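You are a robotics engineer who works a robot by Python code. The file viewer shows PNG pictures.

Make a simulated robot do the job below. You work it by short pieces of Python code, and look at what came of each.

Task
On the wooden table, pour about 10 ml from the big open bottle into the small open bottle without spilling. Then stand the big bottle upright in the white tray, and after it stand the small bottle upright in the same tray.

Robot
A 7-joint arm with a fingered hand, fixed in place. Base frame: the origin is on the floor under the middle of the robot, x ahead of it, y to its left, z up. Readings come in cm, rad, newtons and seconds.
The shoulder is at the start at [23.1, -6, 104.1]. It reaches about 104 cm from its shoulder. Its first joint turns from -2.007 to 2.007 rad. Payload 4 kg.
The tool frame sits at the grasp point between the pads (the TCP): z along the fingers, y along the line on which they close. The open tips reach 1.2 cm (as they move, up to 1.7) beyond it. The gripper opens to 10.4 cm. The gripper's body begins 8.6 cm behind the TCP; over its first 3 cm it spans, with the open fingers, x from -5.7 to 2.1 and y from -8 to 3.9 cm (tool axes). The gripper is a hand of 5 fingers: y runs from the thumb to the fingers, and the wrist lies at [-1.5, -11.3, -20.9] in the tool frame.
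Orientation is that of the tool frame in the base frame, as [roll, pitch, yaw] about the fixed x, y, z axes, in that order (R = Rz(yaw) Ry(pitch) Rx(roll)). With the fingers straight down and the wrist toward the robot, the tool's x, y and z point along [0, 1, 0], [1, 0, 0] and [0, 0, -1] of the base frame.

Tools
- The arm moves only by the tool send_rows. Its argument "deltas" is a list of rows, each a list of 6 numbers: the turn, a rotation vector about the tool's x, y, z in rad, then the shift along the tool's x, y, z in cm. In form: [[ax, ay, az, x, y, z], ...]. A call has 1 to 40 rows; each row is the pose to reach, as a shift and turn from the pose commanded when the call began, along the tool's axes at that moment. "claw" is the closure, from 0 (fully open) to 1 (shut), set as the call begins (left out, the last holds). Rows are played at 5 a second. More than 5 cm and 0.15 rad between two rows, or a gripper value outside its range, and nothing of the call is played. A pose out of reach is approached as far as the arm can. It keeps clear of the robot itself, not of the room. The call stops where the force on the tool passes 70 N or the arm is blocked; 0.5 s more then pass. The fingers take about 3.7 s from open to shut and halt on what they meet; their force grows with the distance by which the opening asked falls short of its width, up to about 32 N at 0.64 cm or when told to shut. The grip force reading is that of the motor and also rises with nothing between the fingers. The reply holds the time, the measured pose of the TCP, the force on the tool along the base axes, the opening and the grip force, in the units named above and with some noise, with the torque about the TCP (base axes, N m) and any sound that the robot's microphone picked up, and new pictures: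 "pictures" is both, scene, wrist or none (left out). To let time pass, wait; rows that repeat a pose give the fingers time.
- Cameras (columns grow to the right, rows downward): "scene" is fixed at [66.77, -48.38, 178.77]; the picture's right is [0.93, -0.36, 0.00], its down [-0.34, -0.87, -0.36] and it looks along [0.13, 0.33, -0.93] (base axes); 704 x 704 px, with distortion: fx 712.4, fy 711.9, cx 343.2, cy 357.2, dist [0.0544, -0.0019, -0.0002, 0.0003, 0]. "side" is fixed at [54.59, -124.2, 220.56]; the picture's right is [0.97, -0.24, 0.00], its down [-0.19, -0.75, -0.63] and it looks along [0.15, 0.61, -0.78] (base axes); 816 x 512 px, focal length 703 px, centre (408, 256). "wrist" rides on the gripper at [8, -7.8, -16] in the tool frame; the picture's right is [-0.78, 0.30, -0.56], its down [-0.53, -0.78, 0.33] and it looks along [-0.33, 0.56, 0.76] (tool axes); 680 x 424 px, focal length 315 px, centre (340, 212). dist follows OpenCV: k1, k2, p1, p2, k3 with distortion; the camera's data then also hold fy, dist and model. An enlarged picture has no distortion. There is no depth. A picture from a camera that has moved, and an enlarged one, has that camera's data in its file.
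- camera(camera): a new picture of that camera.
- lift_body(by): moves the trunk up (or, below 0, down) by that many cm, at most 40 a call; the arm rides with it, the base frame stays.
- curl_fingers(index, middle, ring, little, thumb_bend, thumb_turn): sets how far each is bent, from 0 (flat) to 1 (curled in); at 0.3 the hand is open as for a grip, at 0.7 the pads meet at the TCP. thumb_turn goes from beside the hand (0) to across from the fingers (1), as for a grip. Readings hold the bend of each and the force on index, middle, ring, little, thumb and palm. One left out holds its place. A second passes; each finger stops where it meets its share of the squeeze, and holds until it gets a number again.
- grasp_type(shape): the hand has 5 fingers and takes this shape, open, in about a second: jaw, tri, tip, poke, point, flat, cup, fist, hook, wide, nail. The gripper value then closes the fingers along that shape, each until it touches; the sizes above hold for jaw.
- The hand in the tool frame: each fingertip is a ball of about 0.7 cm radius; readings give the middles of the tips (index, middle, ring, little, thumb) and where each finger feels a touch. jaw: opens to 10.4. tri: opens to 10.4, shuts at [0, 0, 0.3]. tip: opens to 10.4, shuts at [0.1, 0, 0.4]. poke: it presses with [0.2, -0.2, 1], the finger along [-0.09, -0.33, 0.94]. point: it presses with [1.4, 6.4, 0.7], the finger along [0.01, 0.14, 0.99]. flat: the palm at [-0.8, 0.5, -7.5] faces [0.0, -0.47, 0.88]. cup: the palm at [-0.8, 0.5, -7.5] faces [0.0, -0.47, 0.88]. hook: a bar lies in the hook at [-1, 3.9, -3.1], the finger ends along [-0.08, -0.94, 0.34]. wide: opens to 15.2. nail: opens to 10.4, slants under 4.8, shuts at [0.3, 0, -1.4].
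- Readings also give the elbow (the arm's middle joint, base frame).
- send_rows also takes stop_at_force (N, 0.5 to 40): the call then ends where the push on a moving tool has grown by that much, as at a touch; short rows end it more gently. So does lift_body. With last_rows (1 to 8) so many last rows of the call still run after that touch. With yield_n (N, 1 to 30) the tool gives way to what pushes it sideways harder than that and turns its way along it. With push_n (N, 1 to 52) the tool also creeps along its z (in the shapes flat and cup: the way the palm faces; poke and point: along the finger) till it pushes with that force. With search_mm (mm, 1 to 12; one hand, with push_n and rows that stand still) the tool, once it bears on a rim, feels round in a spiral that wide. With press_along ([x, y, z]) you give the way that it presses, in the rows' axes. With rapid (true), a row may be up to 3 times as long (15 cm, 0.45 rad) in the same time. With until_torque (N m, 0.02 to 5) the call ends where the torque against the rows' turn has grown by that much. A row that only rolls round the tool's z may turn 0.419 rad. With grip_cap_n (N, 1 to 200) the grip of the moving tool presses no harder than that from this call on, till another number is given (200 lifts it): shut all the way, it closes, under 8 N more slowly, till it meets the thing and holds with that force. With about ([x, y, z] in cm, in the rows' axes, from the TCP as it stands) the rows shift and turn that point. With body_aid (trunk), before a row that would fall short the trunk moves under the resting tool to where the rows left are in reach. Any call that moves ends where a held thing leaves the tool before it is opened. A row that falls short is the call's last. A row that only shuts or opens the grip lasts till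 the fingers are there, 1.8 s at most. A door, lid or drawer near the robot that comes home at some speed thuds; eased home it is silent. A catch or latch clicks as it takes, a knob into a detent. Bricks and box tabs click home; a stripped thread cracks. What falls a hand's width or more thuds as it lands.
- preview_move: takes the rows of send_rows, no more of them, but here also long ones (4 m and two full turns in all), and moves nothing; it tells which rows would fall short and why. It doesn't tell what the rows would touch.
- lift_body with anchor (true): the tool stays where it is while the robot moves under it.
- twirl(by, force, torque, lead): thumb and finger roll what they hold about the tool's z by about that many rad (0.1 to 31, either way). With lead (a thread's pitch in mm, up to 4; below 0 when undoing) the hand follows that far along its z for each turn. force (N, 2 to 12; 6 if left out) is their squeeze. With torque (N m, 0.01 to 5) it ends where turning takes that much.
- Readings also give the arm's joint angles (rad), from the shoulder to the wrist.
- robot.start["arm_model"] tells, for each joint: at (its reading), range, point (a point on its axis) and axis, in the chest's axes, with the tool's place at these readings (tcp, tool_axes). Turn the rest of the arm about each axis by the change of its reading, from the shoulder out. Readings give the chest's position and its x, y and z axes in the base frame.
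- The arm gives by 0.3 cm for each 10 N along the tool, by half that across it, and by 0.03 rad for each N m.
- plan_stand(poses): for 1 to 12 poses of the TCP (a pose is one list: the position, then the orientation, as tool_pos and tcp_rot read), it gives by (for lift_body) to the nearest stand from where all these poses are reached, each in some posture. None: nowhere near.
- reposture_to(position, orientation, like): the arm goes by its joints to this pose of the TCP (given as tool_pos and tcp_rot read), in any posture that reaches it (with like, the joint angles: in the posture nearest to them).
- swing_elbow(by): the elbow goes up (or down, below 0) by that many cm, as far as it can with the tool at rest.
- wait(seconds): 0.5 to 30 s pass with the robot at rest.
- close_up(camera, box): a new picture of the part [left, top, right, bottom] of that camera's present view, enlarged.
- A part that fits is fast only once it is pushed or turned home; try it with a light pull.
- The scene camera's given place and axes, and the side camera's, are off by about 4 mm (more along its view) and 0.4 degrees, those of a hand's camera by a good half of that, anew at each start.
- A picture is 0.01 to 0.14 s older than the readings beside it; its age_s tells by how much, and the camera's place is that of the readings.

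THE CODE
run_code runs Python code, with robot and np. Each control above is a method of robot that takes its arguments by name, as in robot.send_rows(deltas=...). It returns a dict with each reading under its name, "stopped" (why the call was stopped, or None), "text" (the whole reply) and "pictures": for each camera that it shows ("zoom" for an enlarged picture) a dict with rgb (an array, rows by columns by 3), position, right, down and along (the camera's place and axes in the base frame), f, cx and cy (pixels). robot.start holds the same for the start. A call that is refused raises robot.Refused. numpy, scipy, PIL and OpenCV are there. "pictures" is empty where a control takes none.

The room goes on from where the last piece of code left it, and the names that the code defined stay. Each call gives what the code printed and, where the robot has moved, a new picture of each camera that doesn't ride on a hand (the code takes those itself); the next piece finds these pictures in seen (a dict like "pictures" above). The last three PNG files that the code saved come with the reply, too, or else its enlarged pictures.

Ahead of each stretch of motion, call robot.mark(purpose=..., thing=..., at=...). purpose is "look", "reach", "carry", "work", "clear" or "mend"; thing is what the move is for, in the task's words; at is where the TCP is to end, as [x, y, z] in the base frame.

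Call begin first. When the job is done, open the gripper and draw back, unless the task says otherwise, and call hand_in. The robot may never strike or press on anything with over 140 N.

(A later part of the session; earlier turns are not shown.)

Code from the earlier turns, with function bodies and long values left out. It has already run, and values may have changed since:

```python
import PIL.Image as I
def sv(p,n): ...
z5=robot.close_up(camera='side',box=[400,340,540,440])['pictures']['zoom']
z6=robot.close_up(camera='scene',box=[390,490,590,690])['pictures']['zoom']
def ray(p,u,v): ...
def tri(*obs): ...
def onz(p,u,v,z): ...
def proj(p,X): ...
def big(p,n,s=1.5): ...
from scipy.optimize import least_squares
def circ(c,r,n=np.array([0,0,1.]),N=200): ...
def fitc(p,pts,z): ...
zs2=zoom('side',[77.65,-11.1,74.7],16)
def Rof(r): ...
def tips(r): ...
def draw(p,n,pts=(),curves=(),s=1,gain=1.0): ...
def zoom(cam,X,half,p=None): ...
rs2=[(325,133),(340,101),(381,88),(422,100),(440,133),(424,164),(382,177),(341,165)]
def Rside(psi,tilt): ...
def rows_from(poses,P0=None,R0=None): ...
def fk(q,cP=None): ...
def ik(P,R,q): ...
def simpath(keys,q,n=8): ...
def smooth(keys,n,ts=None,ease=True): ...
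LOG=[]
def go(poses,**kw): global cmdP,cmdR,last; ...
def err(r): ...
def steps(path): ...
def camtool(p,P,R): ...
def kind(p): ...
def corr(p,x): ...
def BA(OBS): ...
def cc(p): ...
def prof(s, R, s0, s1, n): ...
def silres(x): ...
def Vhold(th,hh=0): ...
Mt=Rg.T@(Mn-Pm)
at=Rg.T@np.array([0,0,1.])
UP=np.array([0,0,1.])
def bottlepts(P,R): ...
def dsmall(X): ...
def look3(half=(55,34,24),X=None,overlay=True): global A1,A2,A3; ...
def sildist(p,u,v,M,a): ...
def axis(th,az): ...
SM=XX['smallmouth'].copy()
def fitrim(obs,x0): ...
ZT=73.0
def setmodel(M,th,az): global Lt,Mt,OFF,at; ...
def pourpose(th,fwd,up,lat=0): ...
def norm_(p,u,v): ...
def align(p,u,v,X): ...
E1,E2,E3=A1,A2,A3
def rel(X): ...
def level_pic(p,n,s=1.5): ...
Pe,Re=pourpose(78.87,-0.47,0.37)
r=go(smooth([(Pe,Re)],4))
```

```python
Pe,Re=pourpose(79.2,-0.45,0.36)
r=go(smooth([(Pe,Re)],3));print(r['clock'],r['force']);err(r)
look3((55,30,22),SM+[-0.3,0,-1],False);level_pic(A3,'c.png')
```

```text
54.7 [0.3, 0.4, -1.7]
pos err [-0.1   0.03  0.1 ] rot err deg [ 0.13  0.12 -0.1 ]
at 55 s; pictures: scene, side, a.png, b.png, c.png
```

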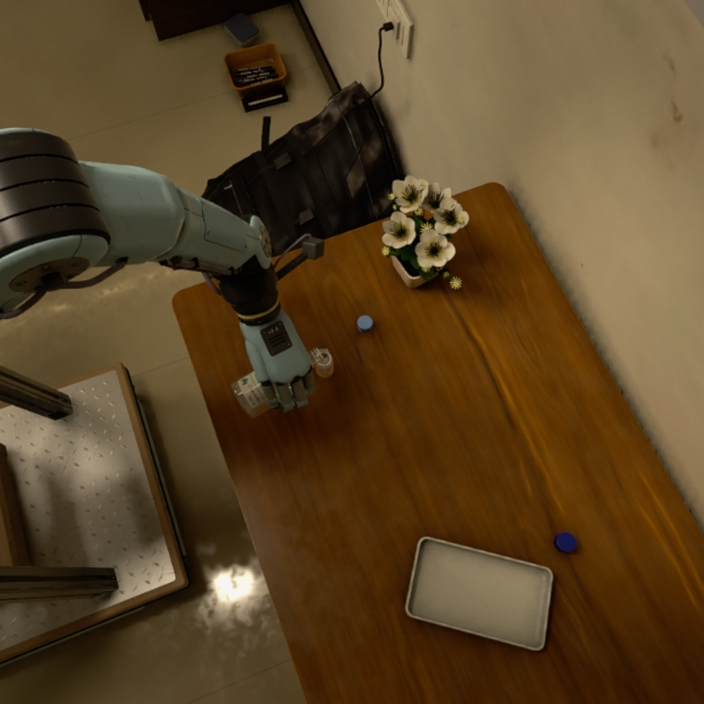

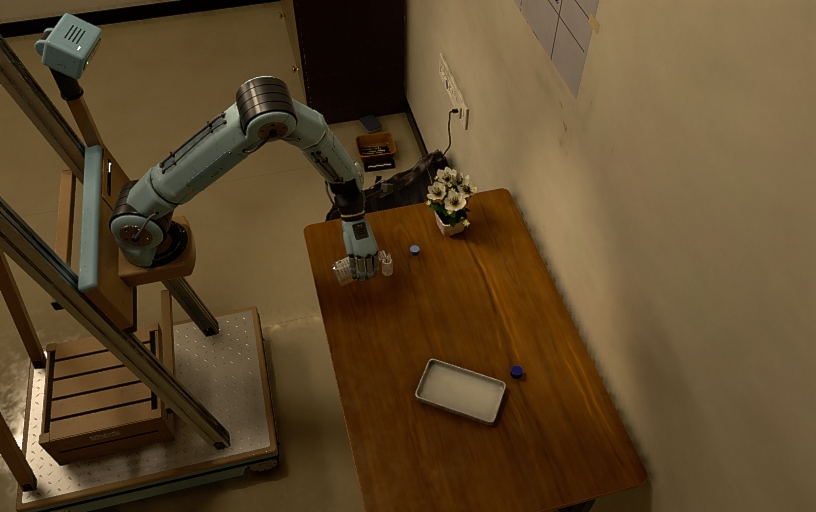

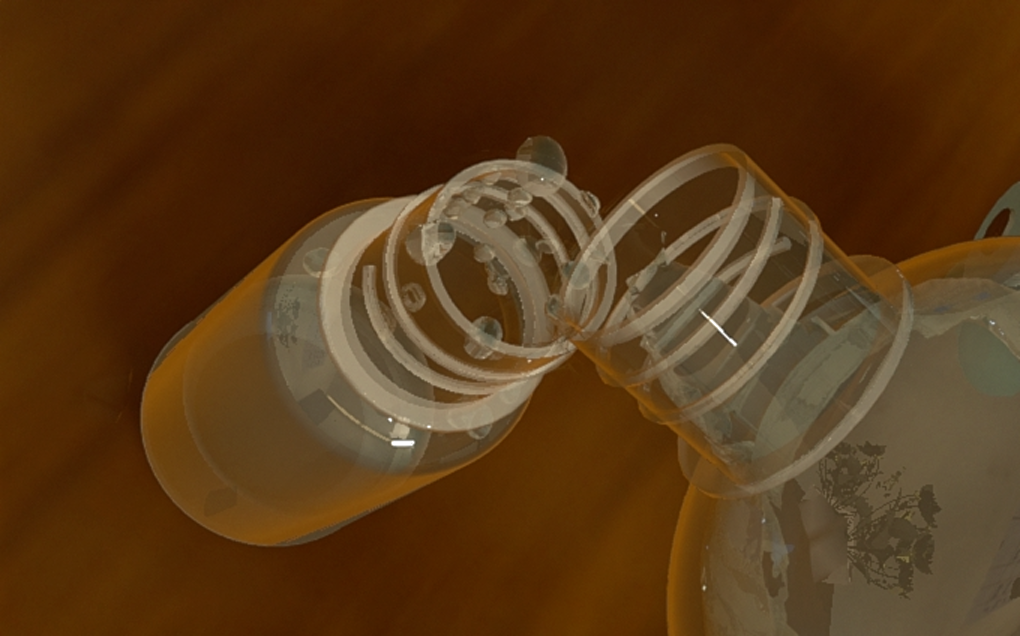

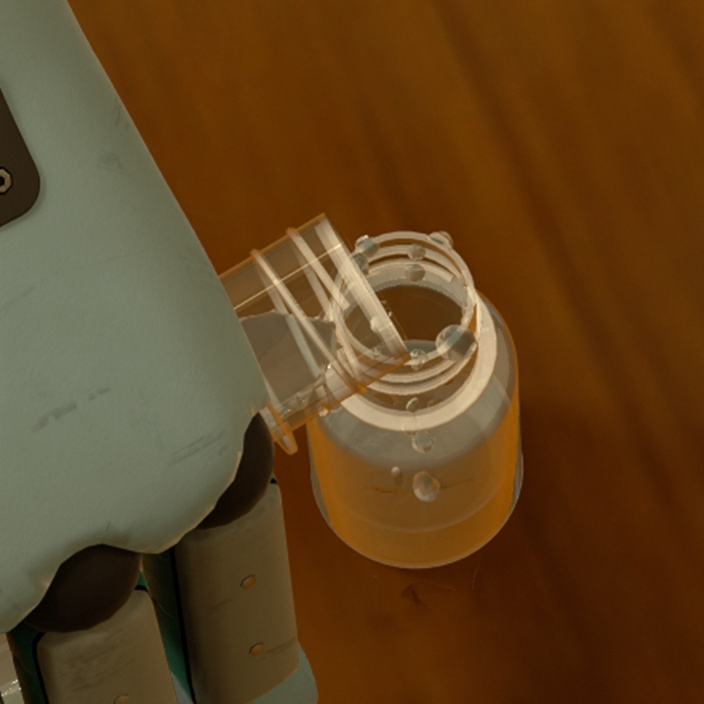

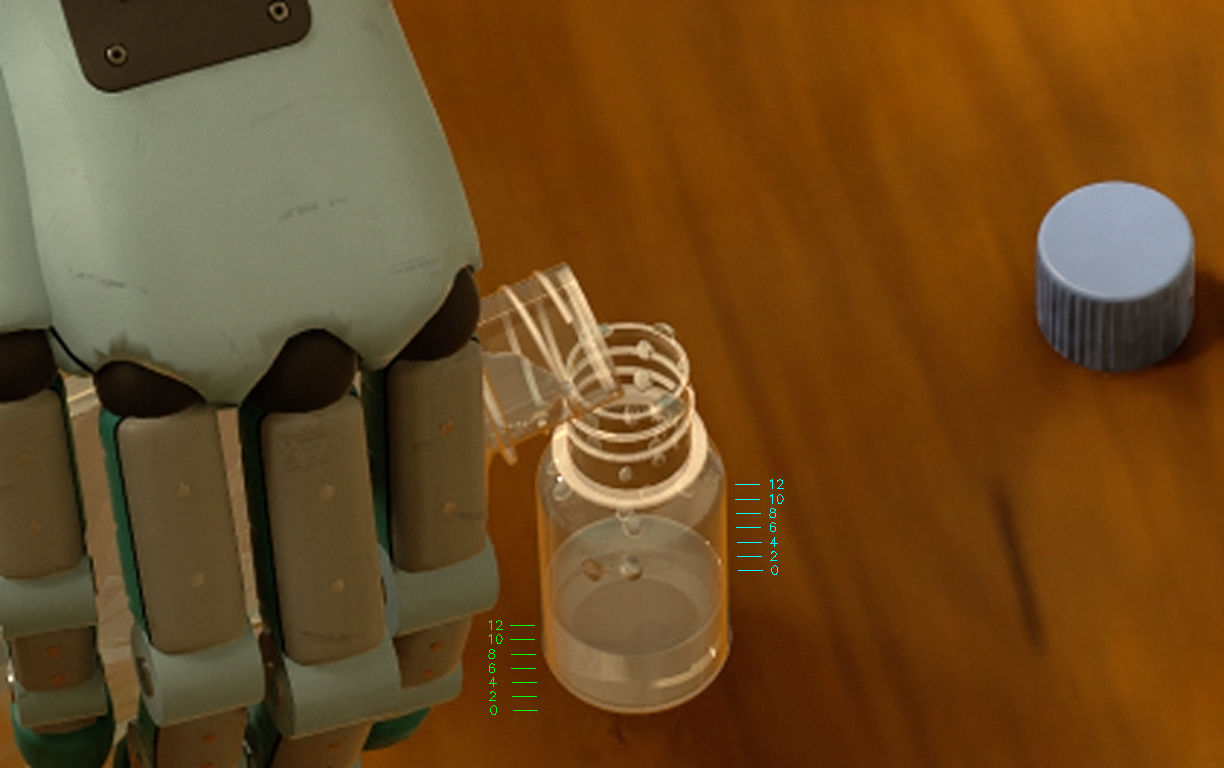

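```python
Pe,Re=pourpose(74.5,-0.42,0.6)
r=go(smooth([(Pe,Re)],6));print(r['clock'],r['force']);err(r)
look3((55,30,22),SM+[-0.3,0,-1],False);level_pic(A3,'c.png')
```

```text
56.8 [0.7, 0.1, -2.3]
pos err [-0.1   0.17  0.05] rot err deg [ 0.04  0.28 -0.15]
at 57 s; pictures: scene, side, a.png, b.png, c.png
```

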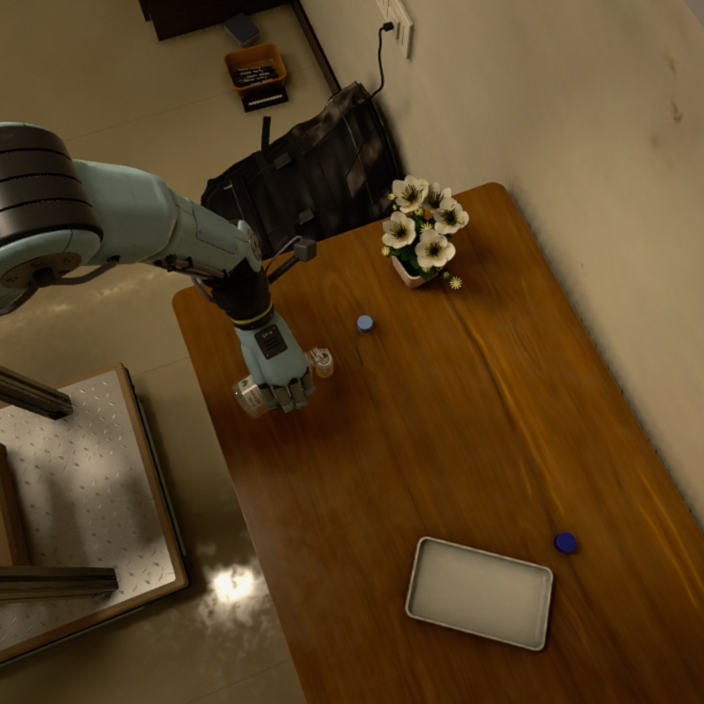

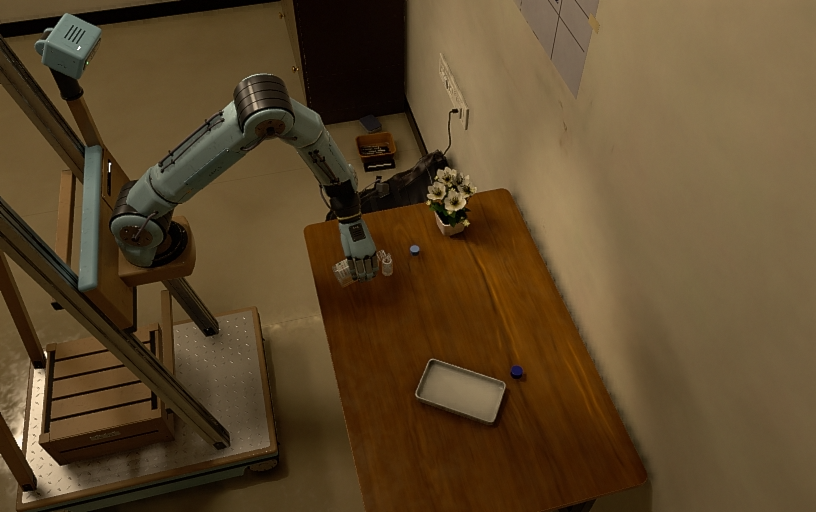

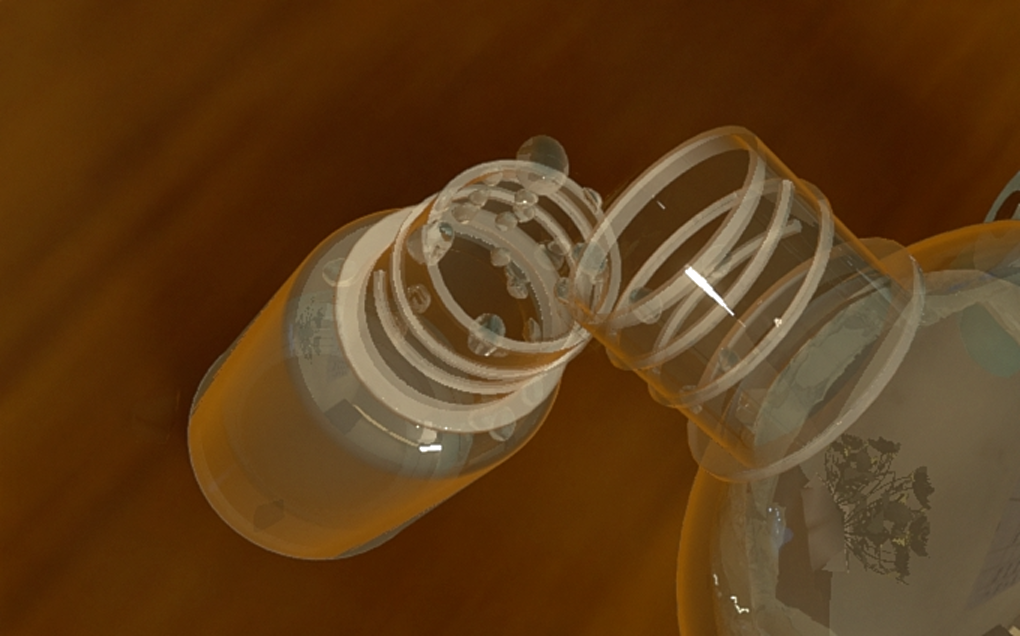

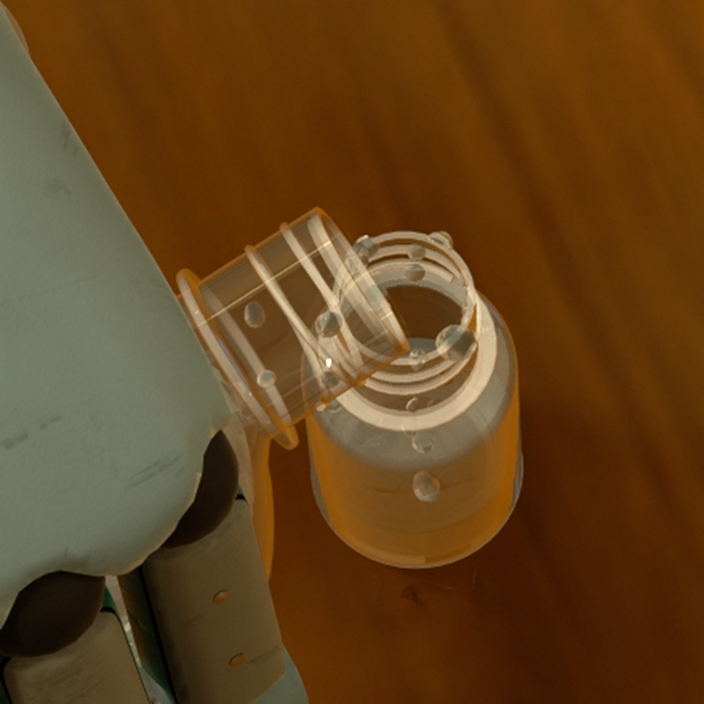

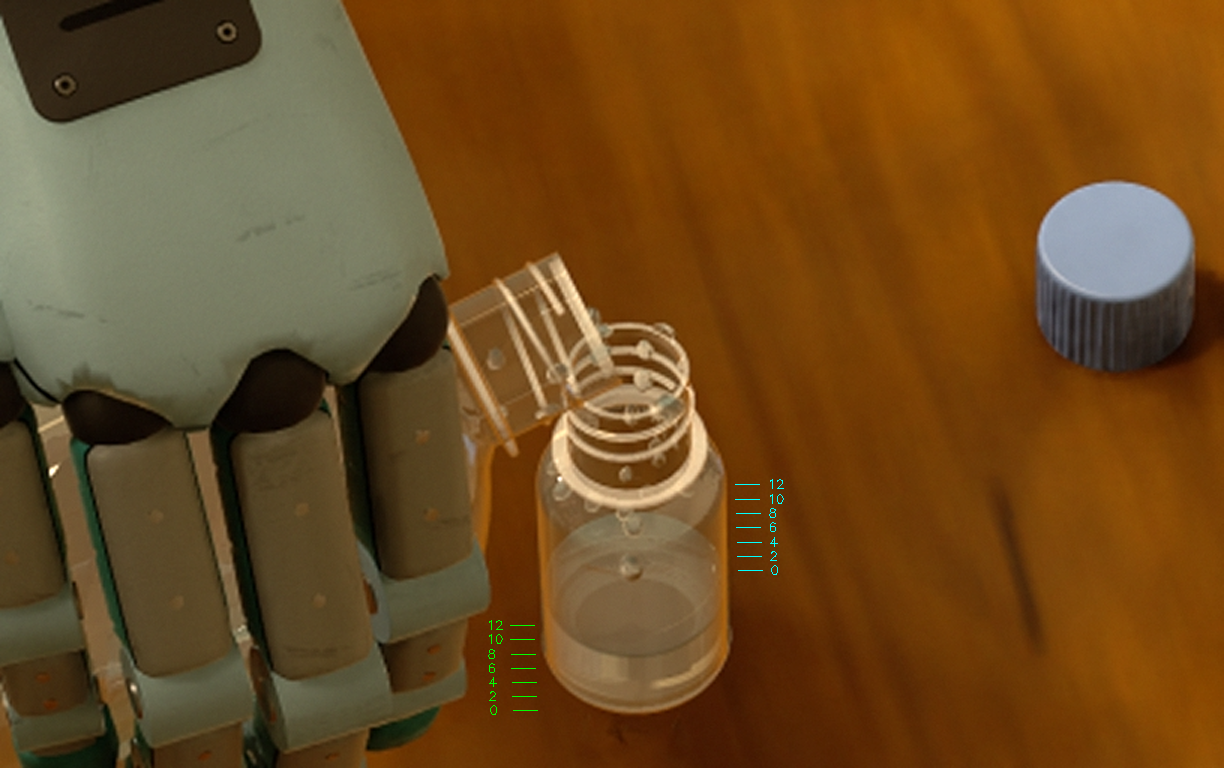

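```python
from scipy.ndimage import map_coordinates,gaussian_filter
def feat(p):
    im=gaussian_filter(p['rgb'].astype(float),(1,1,0));return im[...,2]/(im[...,0]+1)
FE=feat(E3);E3c=cc(E3)
dv=(SM-E3c['position'])*[1,1,0];dv/=np.linalg.norm(dv);dl=np.array([-dv[1],dv[0],0])
ang=np.radians(np.r_[np.linspace(25,155,60)])[:,None];arc=1.33*(np.cos(ang)*dl+np.sin(ang)*dv)
ZS=np.arange(74.0,75.6,0.02)
def level(p):
    p=cc(p);F=feat(p)
    def samp(dz):
        X=(np.r_[SM[:2],0]+arc)[None]+(ZS+dz)[:,None,None]*UP
        a=proj(p,X);b=proj(E3c,X)
        return map_coordinates(F,[a[...,1],a[...,0]],order=1)-map_coordinates(FE,[b[...,1],b[...,0]],order=1)
    sc=(samp(-0.1)+samp(-0.18)-samp(0.1)-samp(0.18)).mean(1);i=sc.argmax()
    return round(ZS[i],2),round((ZS[i]-73.1)*5.7,1),round(sc[i],3)
print(level(A3))
Z=zoom('side',np.r_[SM[:2],74.8],13);draw(Z,'a.png',s=1.5,gain=1.5)
Zw=zoom('wrist',np.r_[SM[:2],75],36);draw(Zw,'b.png',s=1.5,gain=1.7)
```

```text
(np.float64(74.6), np.float64(8.5), np.float64(0.397))
at 57 s; pictures: a.png, b.png
```

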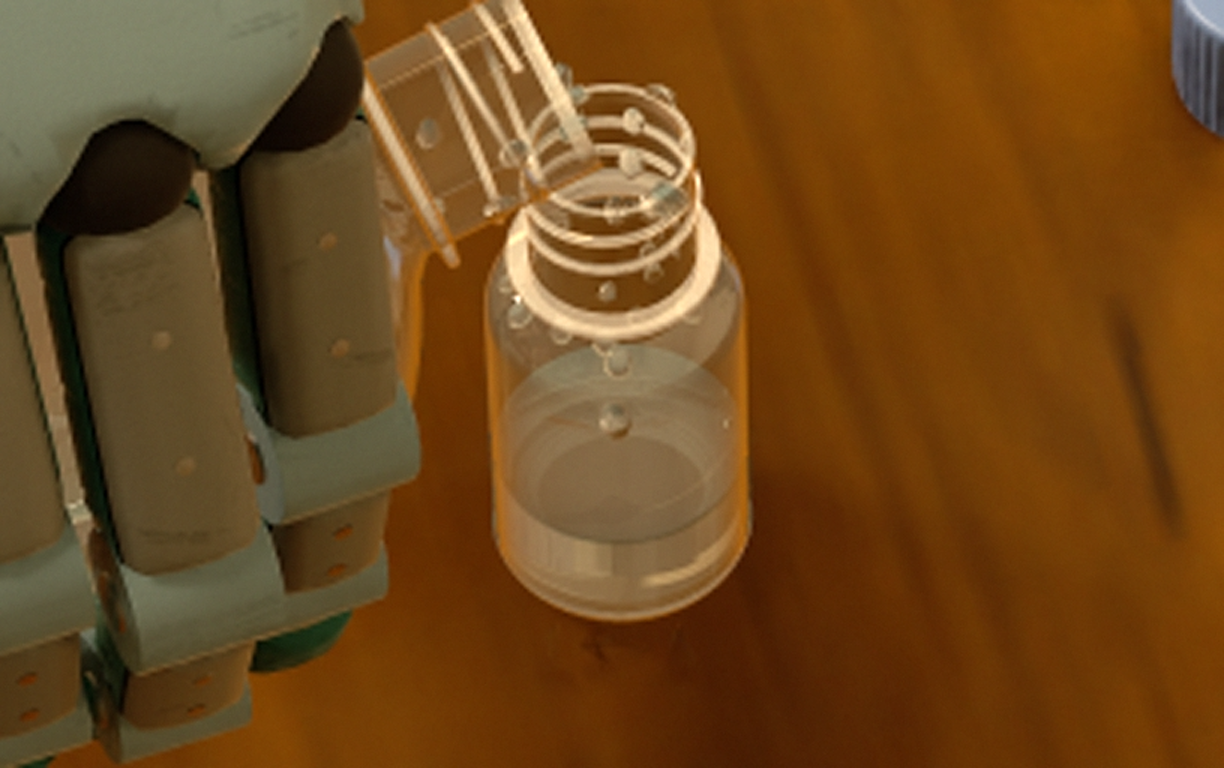

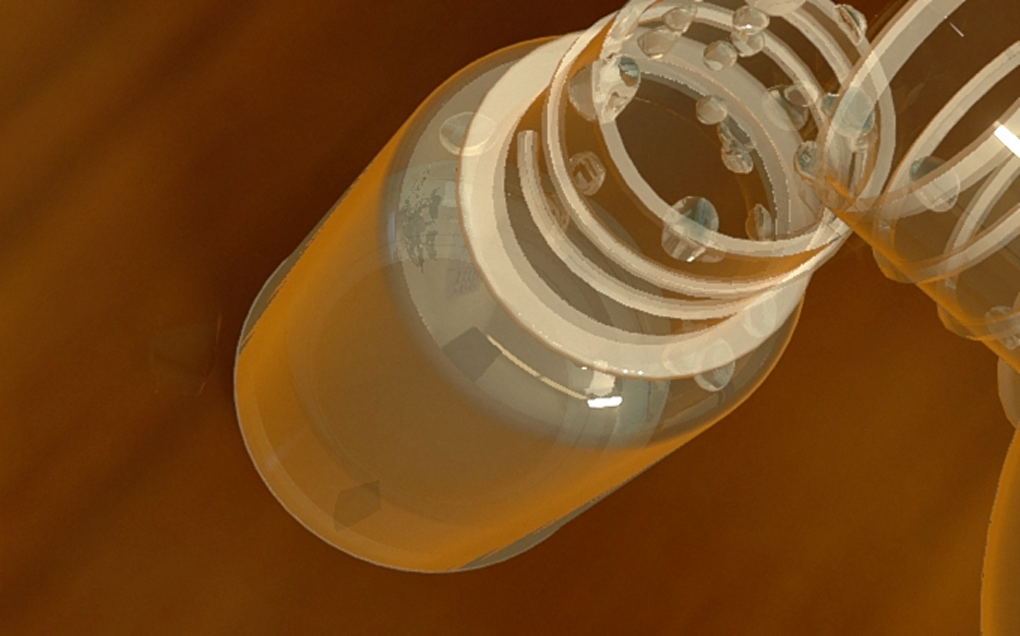

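```python
def fitzr(p,pts,s_=1.5):
    p=cc(p)
    f=lambda x:[np.linalg.norm(onz(p,(u+.5)/s_-.5,(v+.5)/s_-.5,x[0])[:2]-C0)-x[1] for u,v in pts]
    s=least_squares(f,[74,1.3]);return s.x.round(3),s.fun.round(2)
C0=fitc(cc(zs2),rs2,SM[2])[0][:2]
print('rim',fitzr(Z,[(521,152),(697,150),(608,84),(610,219)]))
print('liq',fitzr(Z,[(620,343),(620,542),(540,368),(700,368),(540,517),(700,516),(498,440),(742,440)]))
print('floor disc',fitzr(zs2,[(329,385),(454,385),(391,336),(391,435)],1))
print('floor ring',fitzr(zs2,[(391,309),(391,446),(306,378),(476,378)],1))
print('floor disc E3',fitzr(E3,[(603,648),(741,648),(672,593),(672,703)]))
```

```text
rim (array([79.545,  0.941]), array([ 0.01,  0.  , -0.01, -0.  ]))
liq (array([74.485,  1.361]), array([ 0.03,  0.03,  0.01, -0.01, -0.01,  0.  , -0.02, -0.02]))
floor disc (array([72.904,  1.038]), array([-0.,  0.,  0.,  0.]))
floor ring (array([73.124,  1.423]), array([ 0.01,  0.01, -0.01, -0.02]))
floor disc E3 (array([72.899,  1.053]), array([ 0.01, -0.02,  0.  ,  0.01]))
at 57 s; pictures: none, as the robot has not moved
```

```python
Pe,Re=pourpose(79.15,-0.45,0.37)
robot.mark(purpose='work',thing='pour from the big bottle into the small bottle',at=Pe.round(1).tolist())
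r=go(smooth([(Pe,Re)],11));t0=r['clock'];err(r)
frames=[]
while True:
    r=robot.wait(seconds=0.5)
    p=zoom('side',SM+[-0.3,0,-1],22);frames.append(p);L=level(p);print(round(r['clock']-t0,1),L)
    if (L[0]>=74.85 and r['clock']-t0>1.2) or r['clock']-t0>3.6:break
Pe,Re=pourpose(74.5,-0.42,0.6)
r=go(smooth([(Pe,Re)],6));print(r['clock'],r['force'])
look3((55,30,22),SM+[-0.3,0,-1],False);level_pic(A3,'c.png');print(level(A3))
```

```text
pos err [-0.2   0.13  0.1 ] rot err deg [ 0.14 -0.24  0.19]
0.6 (np.float64(74.6), np.float64(8.5), np.float64(0.411))
1.2 (np.float64(74.6), np.float64(8.5), np.float64(0.406))
1.7 (np.float64(74.54), np.float64(8.2), np.float64(0.406))
2.2 (np.float64(74.56), np.float64(8.3), np.float64(0.412))
2.7 (np.float64(74.56), np.float64(8.3), np.float64(0.409))
3.2 (np.float64(74.56), np.float64(8.3), np.float64(0.409))
3.7 (np.float64(74.56), np.float64(8.3), np.float64(0.415))
64.8 [0.4, -0.7, -1.9]
(np.float64(74.58), np.float64(8.4), np.float64(0.409))
at 65 s; pictures: scene, side, a.png, b.png, c.png
```

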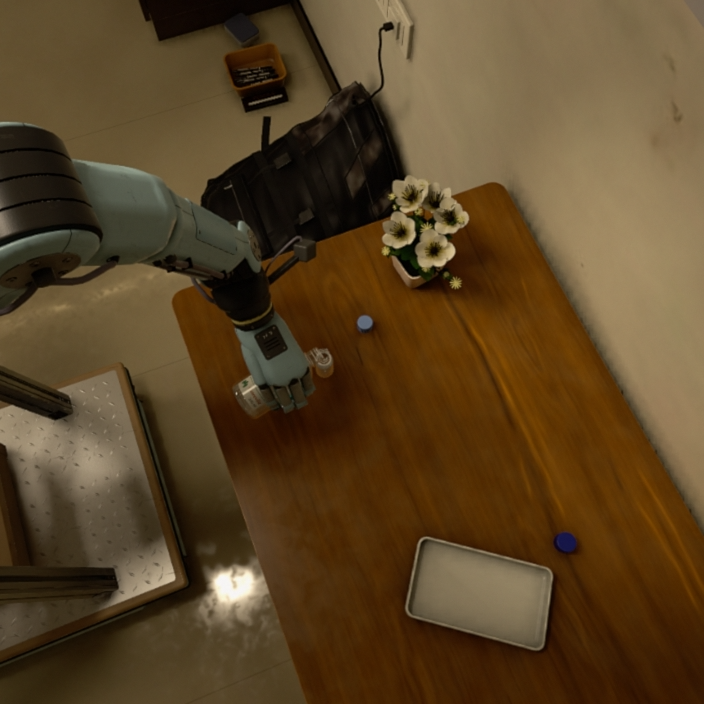

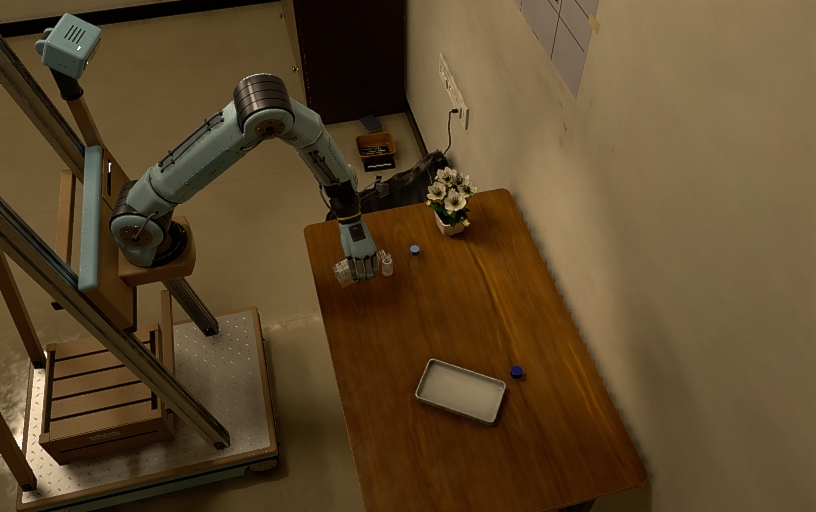

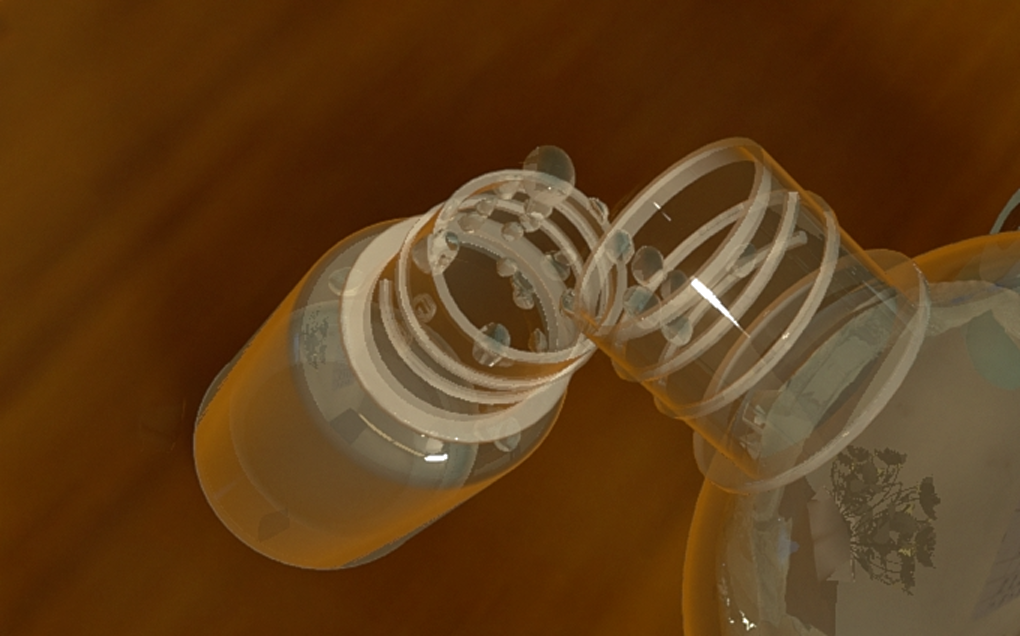

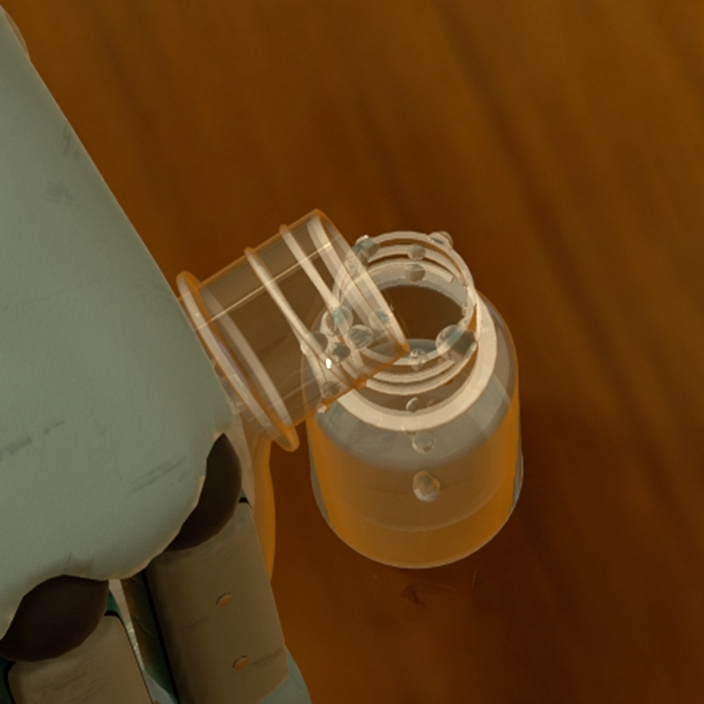

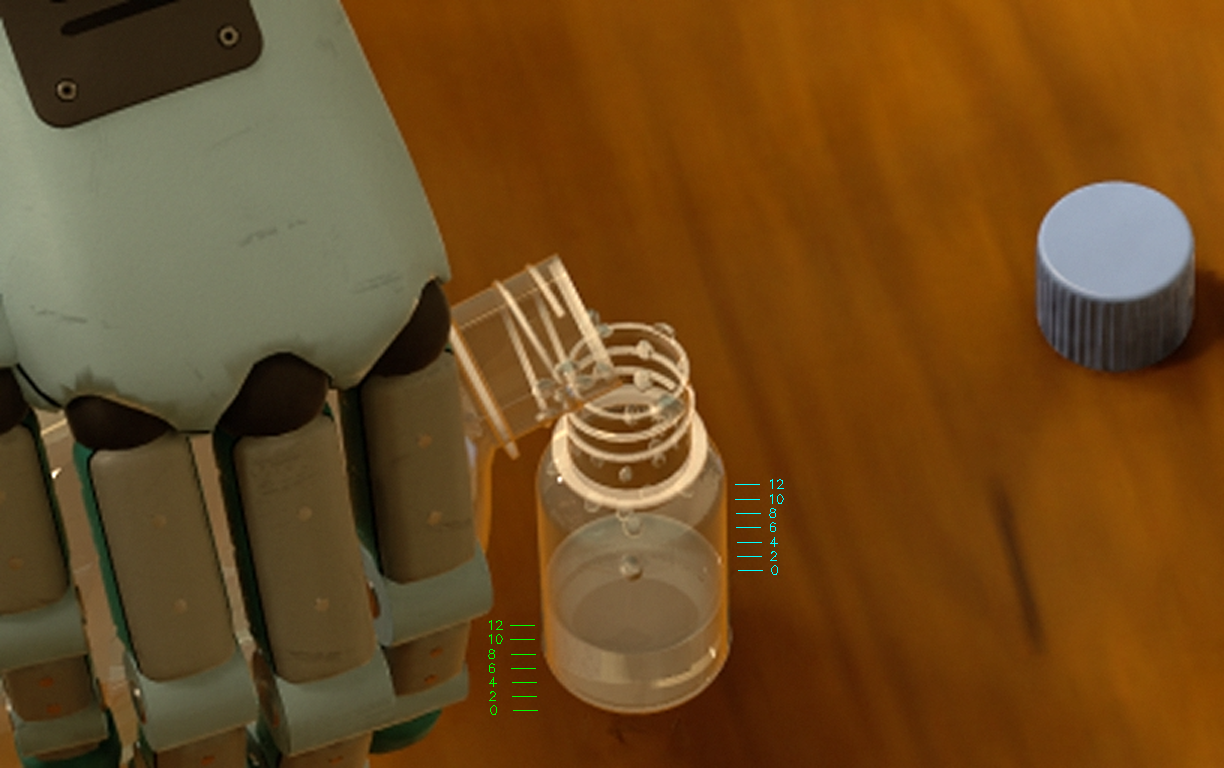

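```python
print(norm_(A1,672,238),'before [284.97 206.22]')
ims=[np.clip(f['rgb'][160:490,300:500]*1.5,0,255).astype(np.uint8) for f in frames]
I.fromarray(np.hstack(ims)).save('a.png')
for r_,P_,R_ in LOG[-9:]:
    x=Rof(r_)[:,0];print(r_['clock'],round(np.degrees(np.arccos(x[2]))-OFF,2),round(np.degrees(np.arccos(R_[2,0]))-OFF,2),r_['joint angles'])
```

```text
[285.03391726 206.15493599] before [284.97 206.22]
27.7 75.97 76.0 [0.244, 0.749, 0.419, 2.124, 1.758, -0.949, -0.461]
29.6 77.63 77.7 [0.246, 0.754, 0.426, 2.108, 1.789, -0.967, -0.504]
38.3 77.63 77.7 [0.248, 0.752, 0.422, 2.114, 1.785, -0.963, -0.501]
41.0 78.49 78.6 [0.251, 0.754, 0.428, 2.103, 1.806, -0.974, -0.532]
54.0 78.49 78.87 [0.251, 0.754, 0.428, 2.103, 1.806, -0.974, -0.532]
54.7 79.29 79.2 [0.25, 0.757, 0.428, 2.096, 1.815, -0.983, -0.546]
56.8 74.77 74.5 [0.243, 0.744, 0.412, 2.14, 1.728, -0.934, -0.422]
59.6 78.89 79.15 [0.248, 0.754, 0.426, 2.101, 1.81, -0.976, -0.543]
64.8 74.65 74.5 [0.243, 0.742, 0.41, 2.143, 1.724, -0.927, -0.424]
at 65 s; pictures: a.png
```

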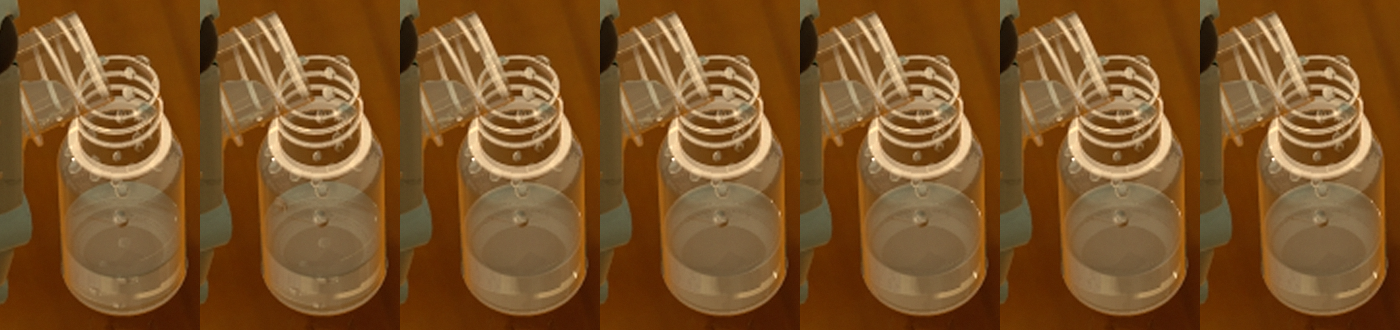

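```python
th=79.9
Pe,Re=pourpose(th,-0.44,0.35)
r=go(smooth([(Pe,Re)],12));t0=tl=r['clock'];err(r)
frames=[];Ll=74.58
while True:
    r=robot.wait(seconds=0.5)
    p=zoom('side',SM+[-0.3,0,-1],22);frames.append(p);L=level(p);print(round(r['clock']-t0,1),L)
    if L[0]>=74.82 or L[2]<0.12 or r['clock']-t0>16:break
    if r['clock']-tl>2.8:
        if L[0]-Ll<0.07 and th<80.6:
            th+=0.35;r=go(smooth([pourpose(th,-0.44,0.35)],2));print('th',th);err(r)
        tl=r['clock'];Ll=L[0]
Pe,Re=pourpose(74.5,-0.42,0.6)
r=go(smooth([(Pe,Re)],6));print(r['clock'],r['force'])
look3((55,30,22),SM+[-0.3,0,-1],False);level_pic(A3,'c.png');print(level(A3))
```

```text
pos err [-0.05  0.06  0.09] rot err deg [0.06 0.21 0.19]
0.6 (np.float64(74.7), np.float64(9.1), np.float64(0.401))
1.5 (np.float64(74.78), np.float64(9.6), np.float64(0.373))
2.3 (np.float64(74.82), np.float64(9.8), np.float64(0.307))
72.2 [-0.2, -0.6, -2.3]
(np.float64(74.9), np.float64(10.3), np.float64(0.271))
at 73 s; pictures: scene, side, a.png, b.png, c.png
```

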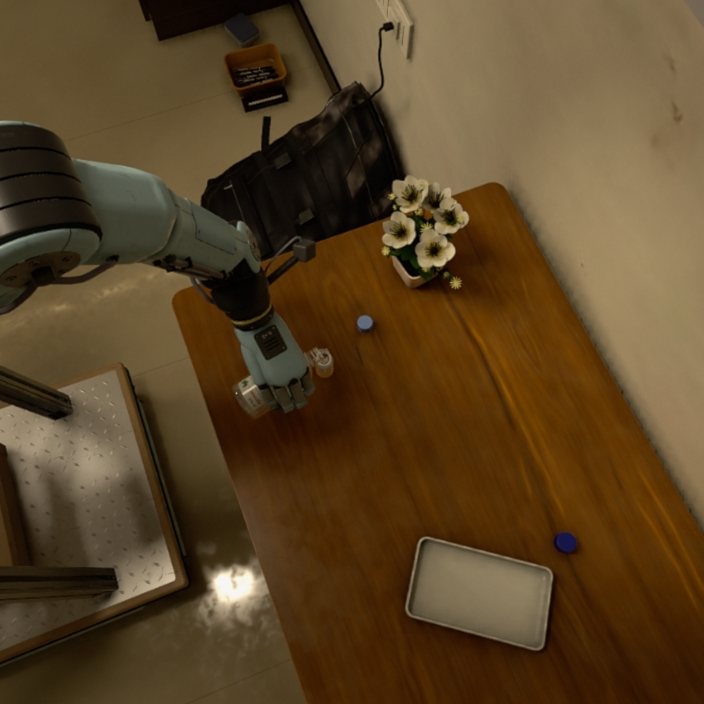

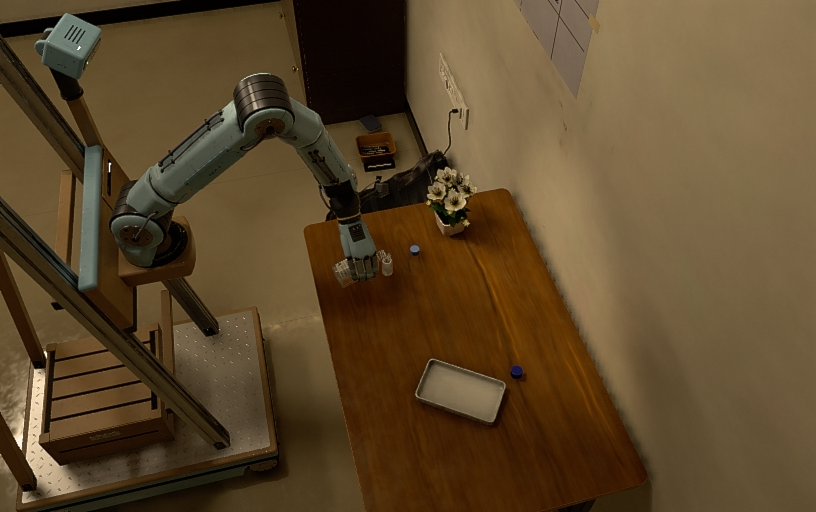

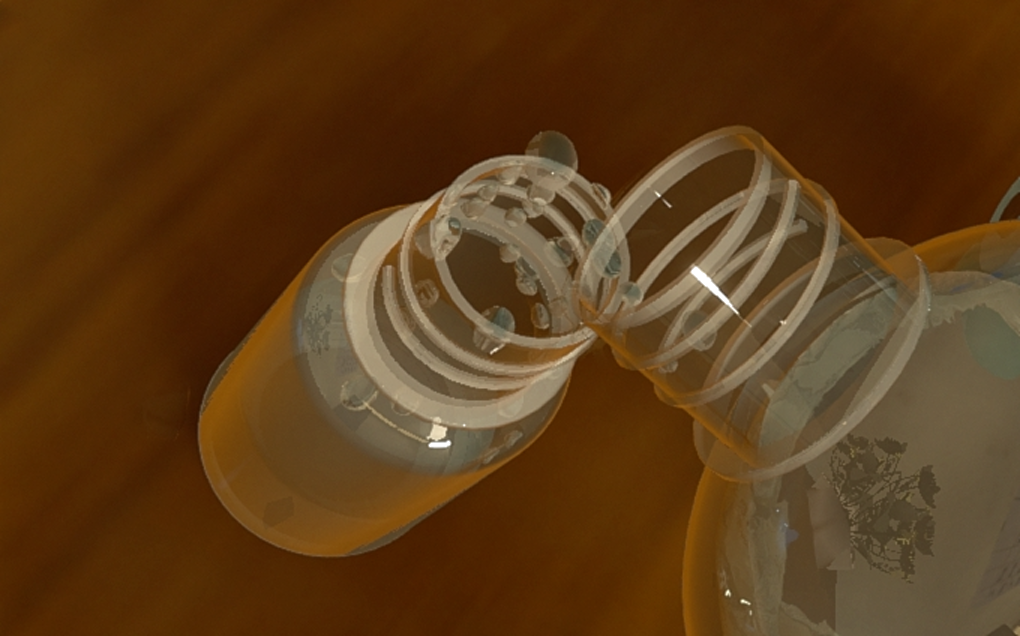

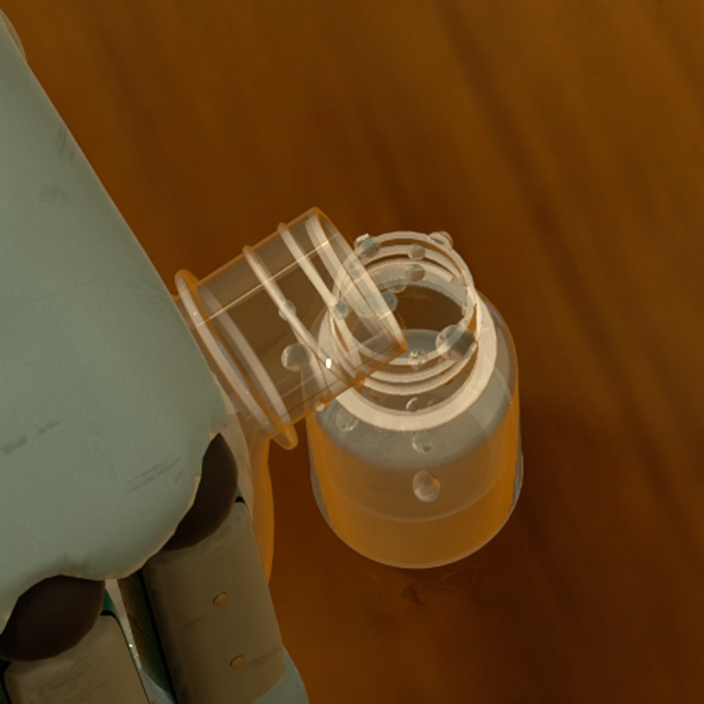

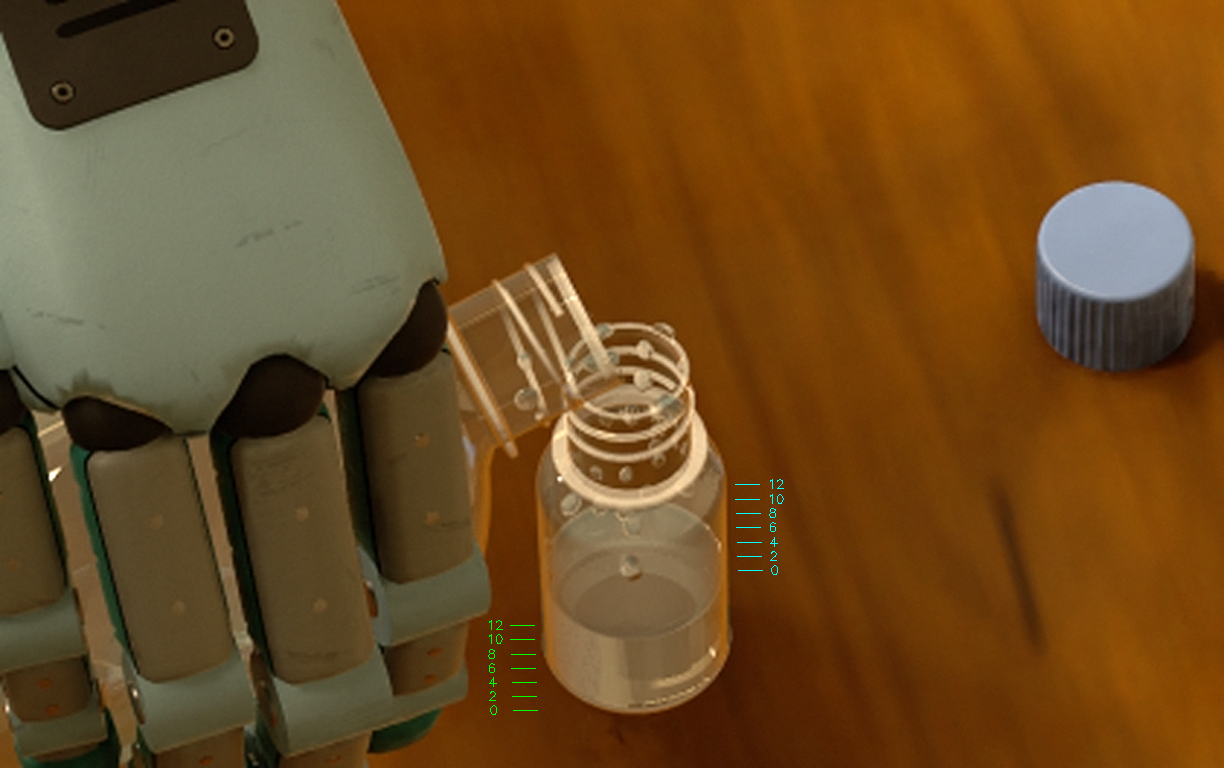

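```python
TC=np.array([tri((cc(z6),*a),(cc(z5),*b))[0] for a,b in [((112,175),(205,99)),((565,280),(585,215)),((531,555),(523,419)),((60,440),(130,285))]]);print(TC)
tc=TC.mean(0);tu=(TC[1]+TC[2]-TC[0]-TC[3])*[1,1,0];tu/=np.linalg.norm(tu);print(tc,tu)
BT=(tc+4.0*tu)[:2];ST=(tc-5.0*tu)[:2];print(BT,ST)
Rp=Rside(5,OFF);Bt=Mt-13.6*at
def placepose(z):return np.r_[BT,z]-Rp@Bt
Pa=placepose(76.6);print(Pa)
keys=[pourpose(66,-1.2,3.3),([72.5,-18,85.5],Rside(9,OFF+46)),([80.5,-35,88.5],Rside(7,OFF+14)),([89,-50.5,87],Rside(5,OFF+1)),(Pa,Rp)]
path=smooth(keys,34);print(steps(path))
q=np.array(last['joint angles'])
for P,R in path[:8]+path[9::2]:
    X=bottlepts(P,R);q,e=ik(P,R,q);wr=P+R@[-1.5,-11.3,-20.9]
    print(P.round(1),'tilt',round(np.degrees(np.arccos((R@at)[2]))),'low',round(X[:,2].min()-ZT,1),'dsmall',round(dsmall(X),2),'wrist',wr.round(0),'q4',q[3].round(2))
print(robot.preview_move(deltas=rows_from(path))['text'])
draw(cc(z6),'a.png',curves=[circ([*BT,73.2],3.1),circ([*ST,73.2],1.43)])
```

```text
[[ 80.9  -41.32  74.98]
 [ 95.96 -51.53  75.29]
 [ 90.22 -60.16  74.84]
 [ 75.06 -49.84  75.13]]
[ 85.535  -50.7125  75.06  ] [ 0.82717588 -0.56194311  0.        ]
[ 88.84370353 -52.96027245] [ 81.39912059 -47.90278444]
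[ 90.28532309 -53.0295335   84.60129076]
(np.float64(2.4714092948159796), 0.06862901891019405)
[ 71.6 -12.6  78.3] tilt 74 low 1.5 dsmall 0.39 wrist [68. -2. 99.] q4 2.14
[ 71.5 -12.6  78.6] tilt 73 low 1.6 dsmall 0.71 wrist [68. -2. 99.] q4 2.15
[ 71.4 -12.6  78.9] tilt 71 low 1.8 dsmall 1.23 wrist [ 67.  -2. 100.] q4 2.18
[ 71.3 -12.6  79.4] tilt 69 low 2.0 dsmall 1.94 wrist [ 66.  -2. 100.] q4 2.2
[ 71.2 -12.7  80.1] tilt 66 low 2.3 dsmall 2.42 wrist [ 65.  -2. 101.] q4 2.24
[ 71.2 -12.9  80.9] tilt 63 low 2.8 dsmall 2.84 wrist [ 64.  -3. 101.] q4 2.27
[ 71.2 -13.5  81.7] tilt 60 low 3.3 dsmall 3.42 wrist [ 63.  -3. 102.] q4 2.31
[ 71.4 -14.3  82.7] tilt 56 low 3.9 dsmall 4.18 wrist [ 62.  -4. 102.] q4 2.34
[ 72.1 -16.7  84.7] tilt 49 low 5.2 dsmall 6.3 wrist [ 60.  -7. 103.] q4 2.39
[ 73.2 -19.9  86.4] tilt 41 low 6.3 dsmall 8.44 wrist [ 59. -11. 103.] q4 2.41
[ 74.7 -23.4  87.4] tilt 34 low 6.8 dsmall 10.48 wrist [ 58. -14. 102.] q4 2.41
[ 76.5 -27.2  88. ] tilt 26 low 7.0 dsmall 12.82 wrist [ 58. -18. 101.] q4 2.37
[ 78.5 -31.3  88.2] tilt 19 low 7.1 dsmall 15.88 wrist [ 59. -22.  99.] q4 2.3
[ 80.8 -35.6  88.6] tilt 13 low 7.3 dsmall 19.79 wrist [ 61. -27.  97.] q4 2.21
[ 83.2 -39.8  89. ] tilt 9 low 7.8 dsmall 24.15 wrist [ 62. -31.  96.] q4 2.09
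[ 85.4 -43.8  89.2] tilt 5 low 8.0 dsmall 28.35 wrist [ 64. -35.  95.] q4 1.97
[ 87.2 -47.1  88.7] tilt 3 low 7.5 dsmall 31.96 wrist [ 66. -38.  94.] q4 1.86
[ 88.6 -49.7  87.5] tilt 2 low 6.4 dsmall 34.75 wrist [ 67. -40.  92.] q4 1.76
[ 89.5 -51.5  86.1] tilt 1 low 5.0 dsmall 36.72 wrist [ 68. -42.  91.] q4 1.69
[ 90.1 -52.6  85. ] tilt 1 low 3.9 dsmall 37.93 wrist [ 69. -43.  89.] q4 1.63
[ 90.3 -53.   84.6] tilt 1 low 3.5 dsmall 38.36 wrist [ 69. -44.  89.] q4 1.62
every row is in reach
fingertips at the last pose, as now bent (base frame): [[91.0, -55.8, 85.1], [90.5, -56.1, 83.5], [89.7, -56.5, 81.9], [88.2, -56.4, 80.8], [90.2, -49.7, 84.6]]
at 73 s; pictures: scene, side, a.png
```

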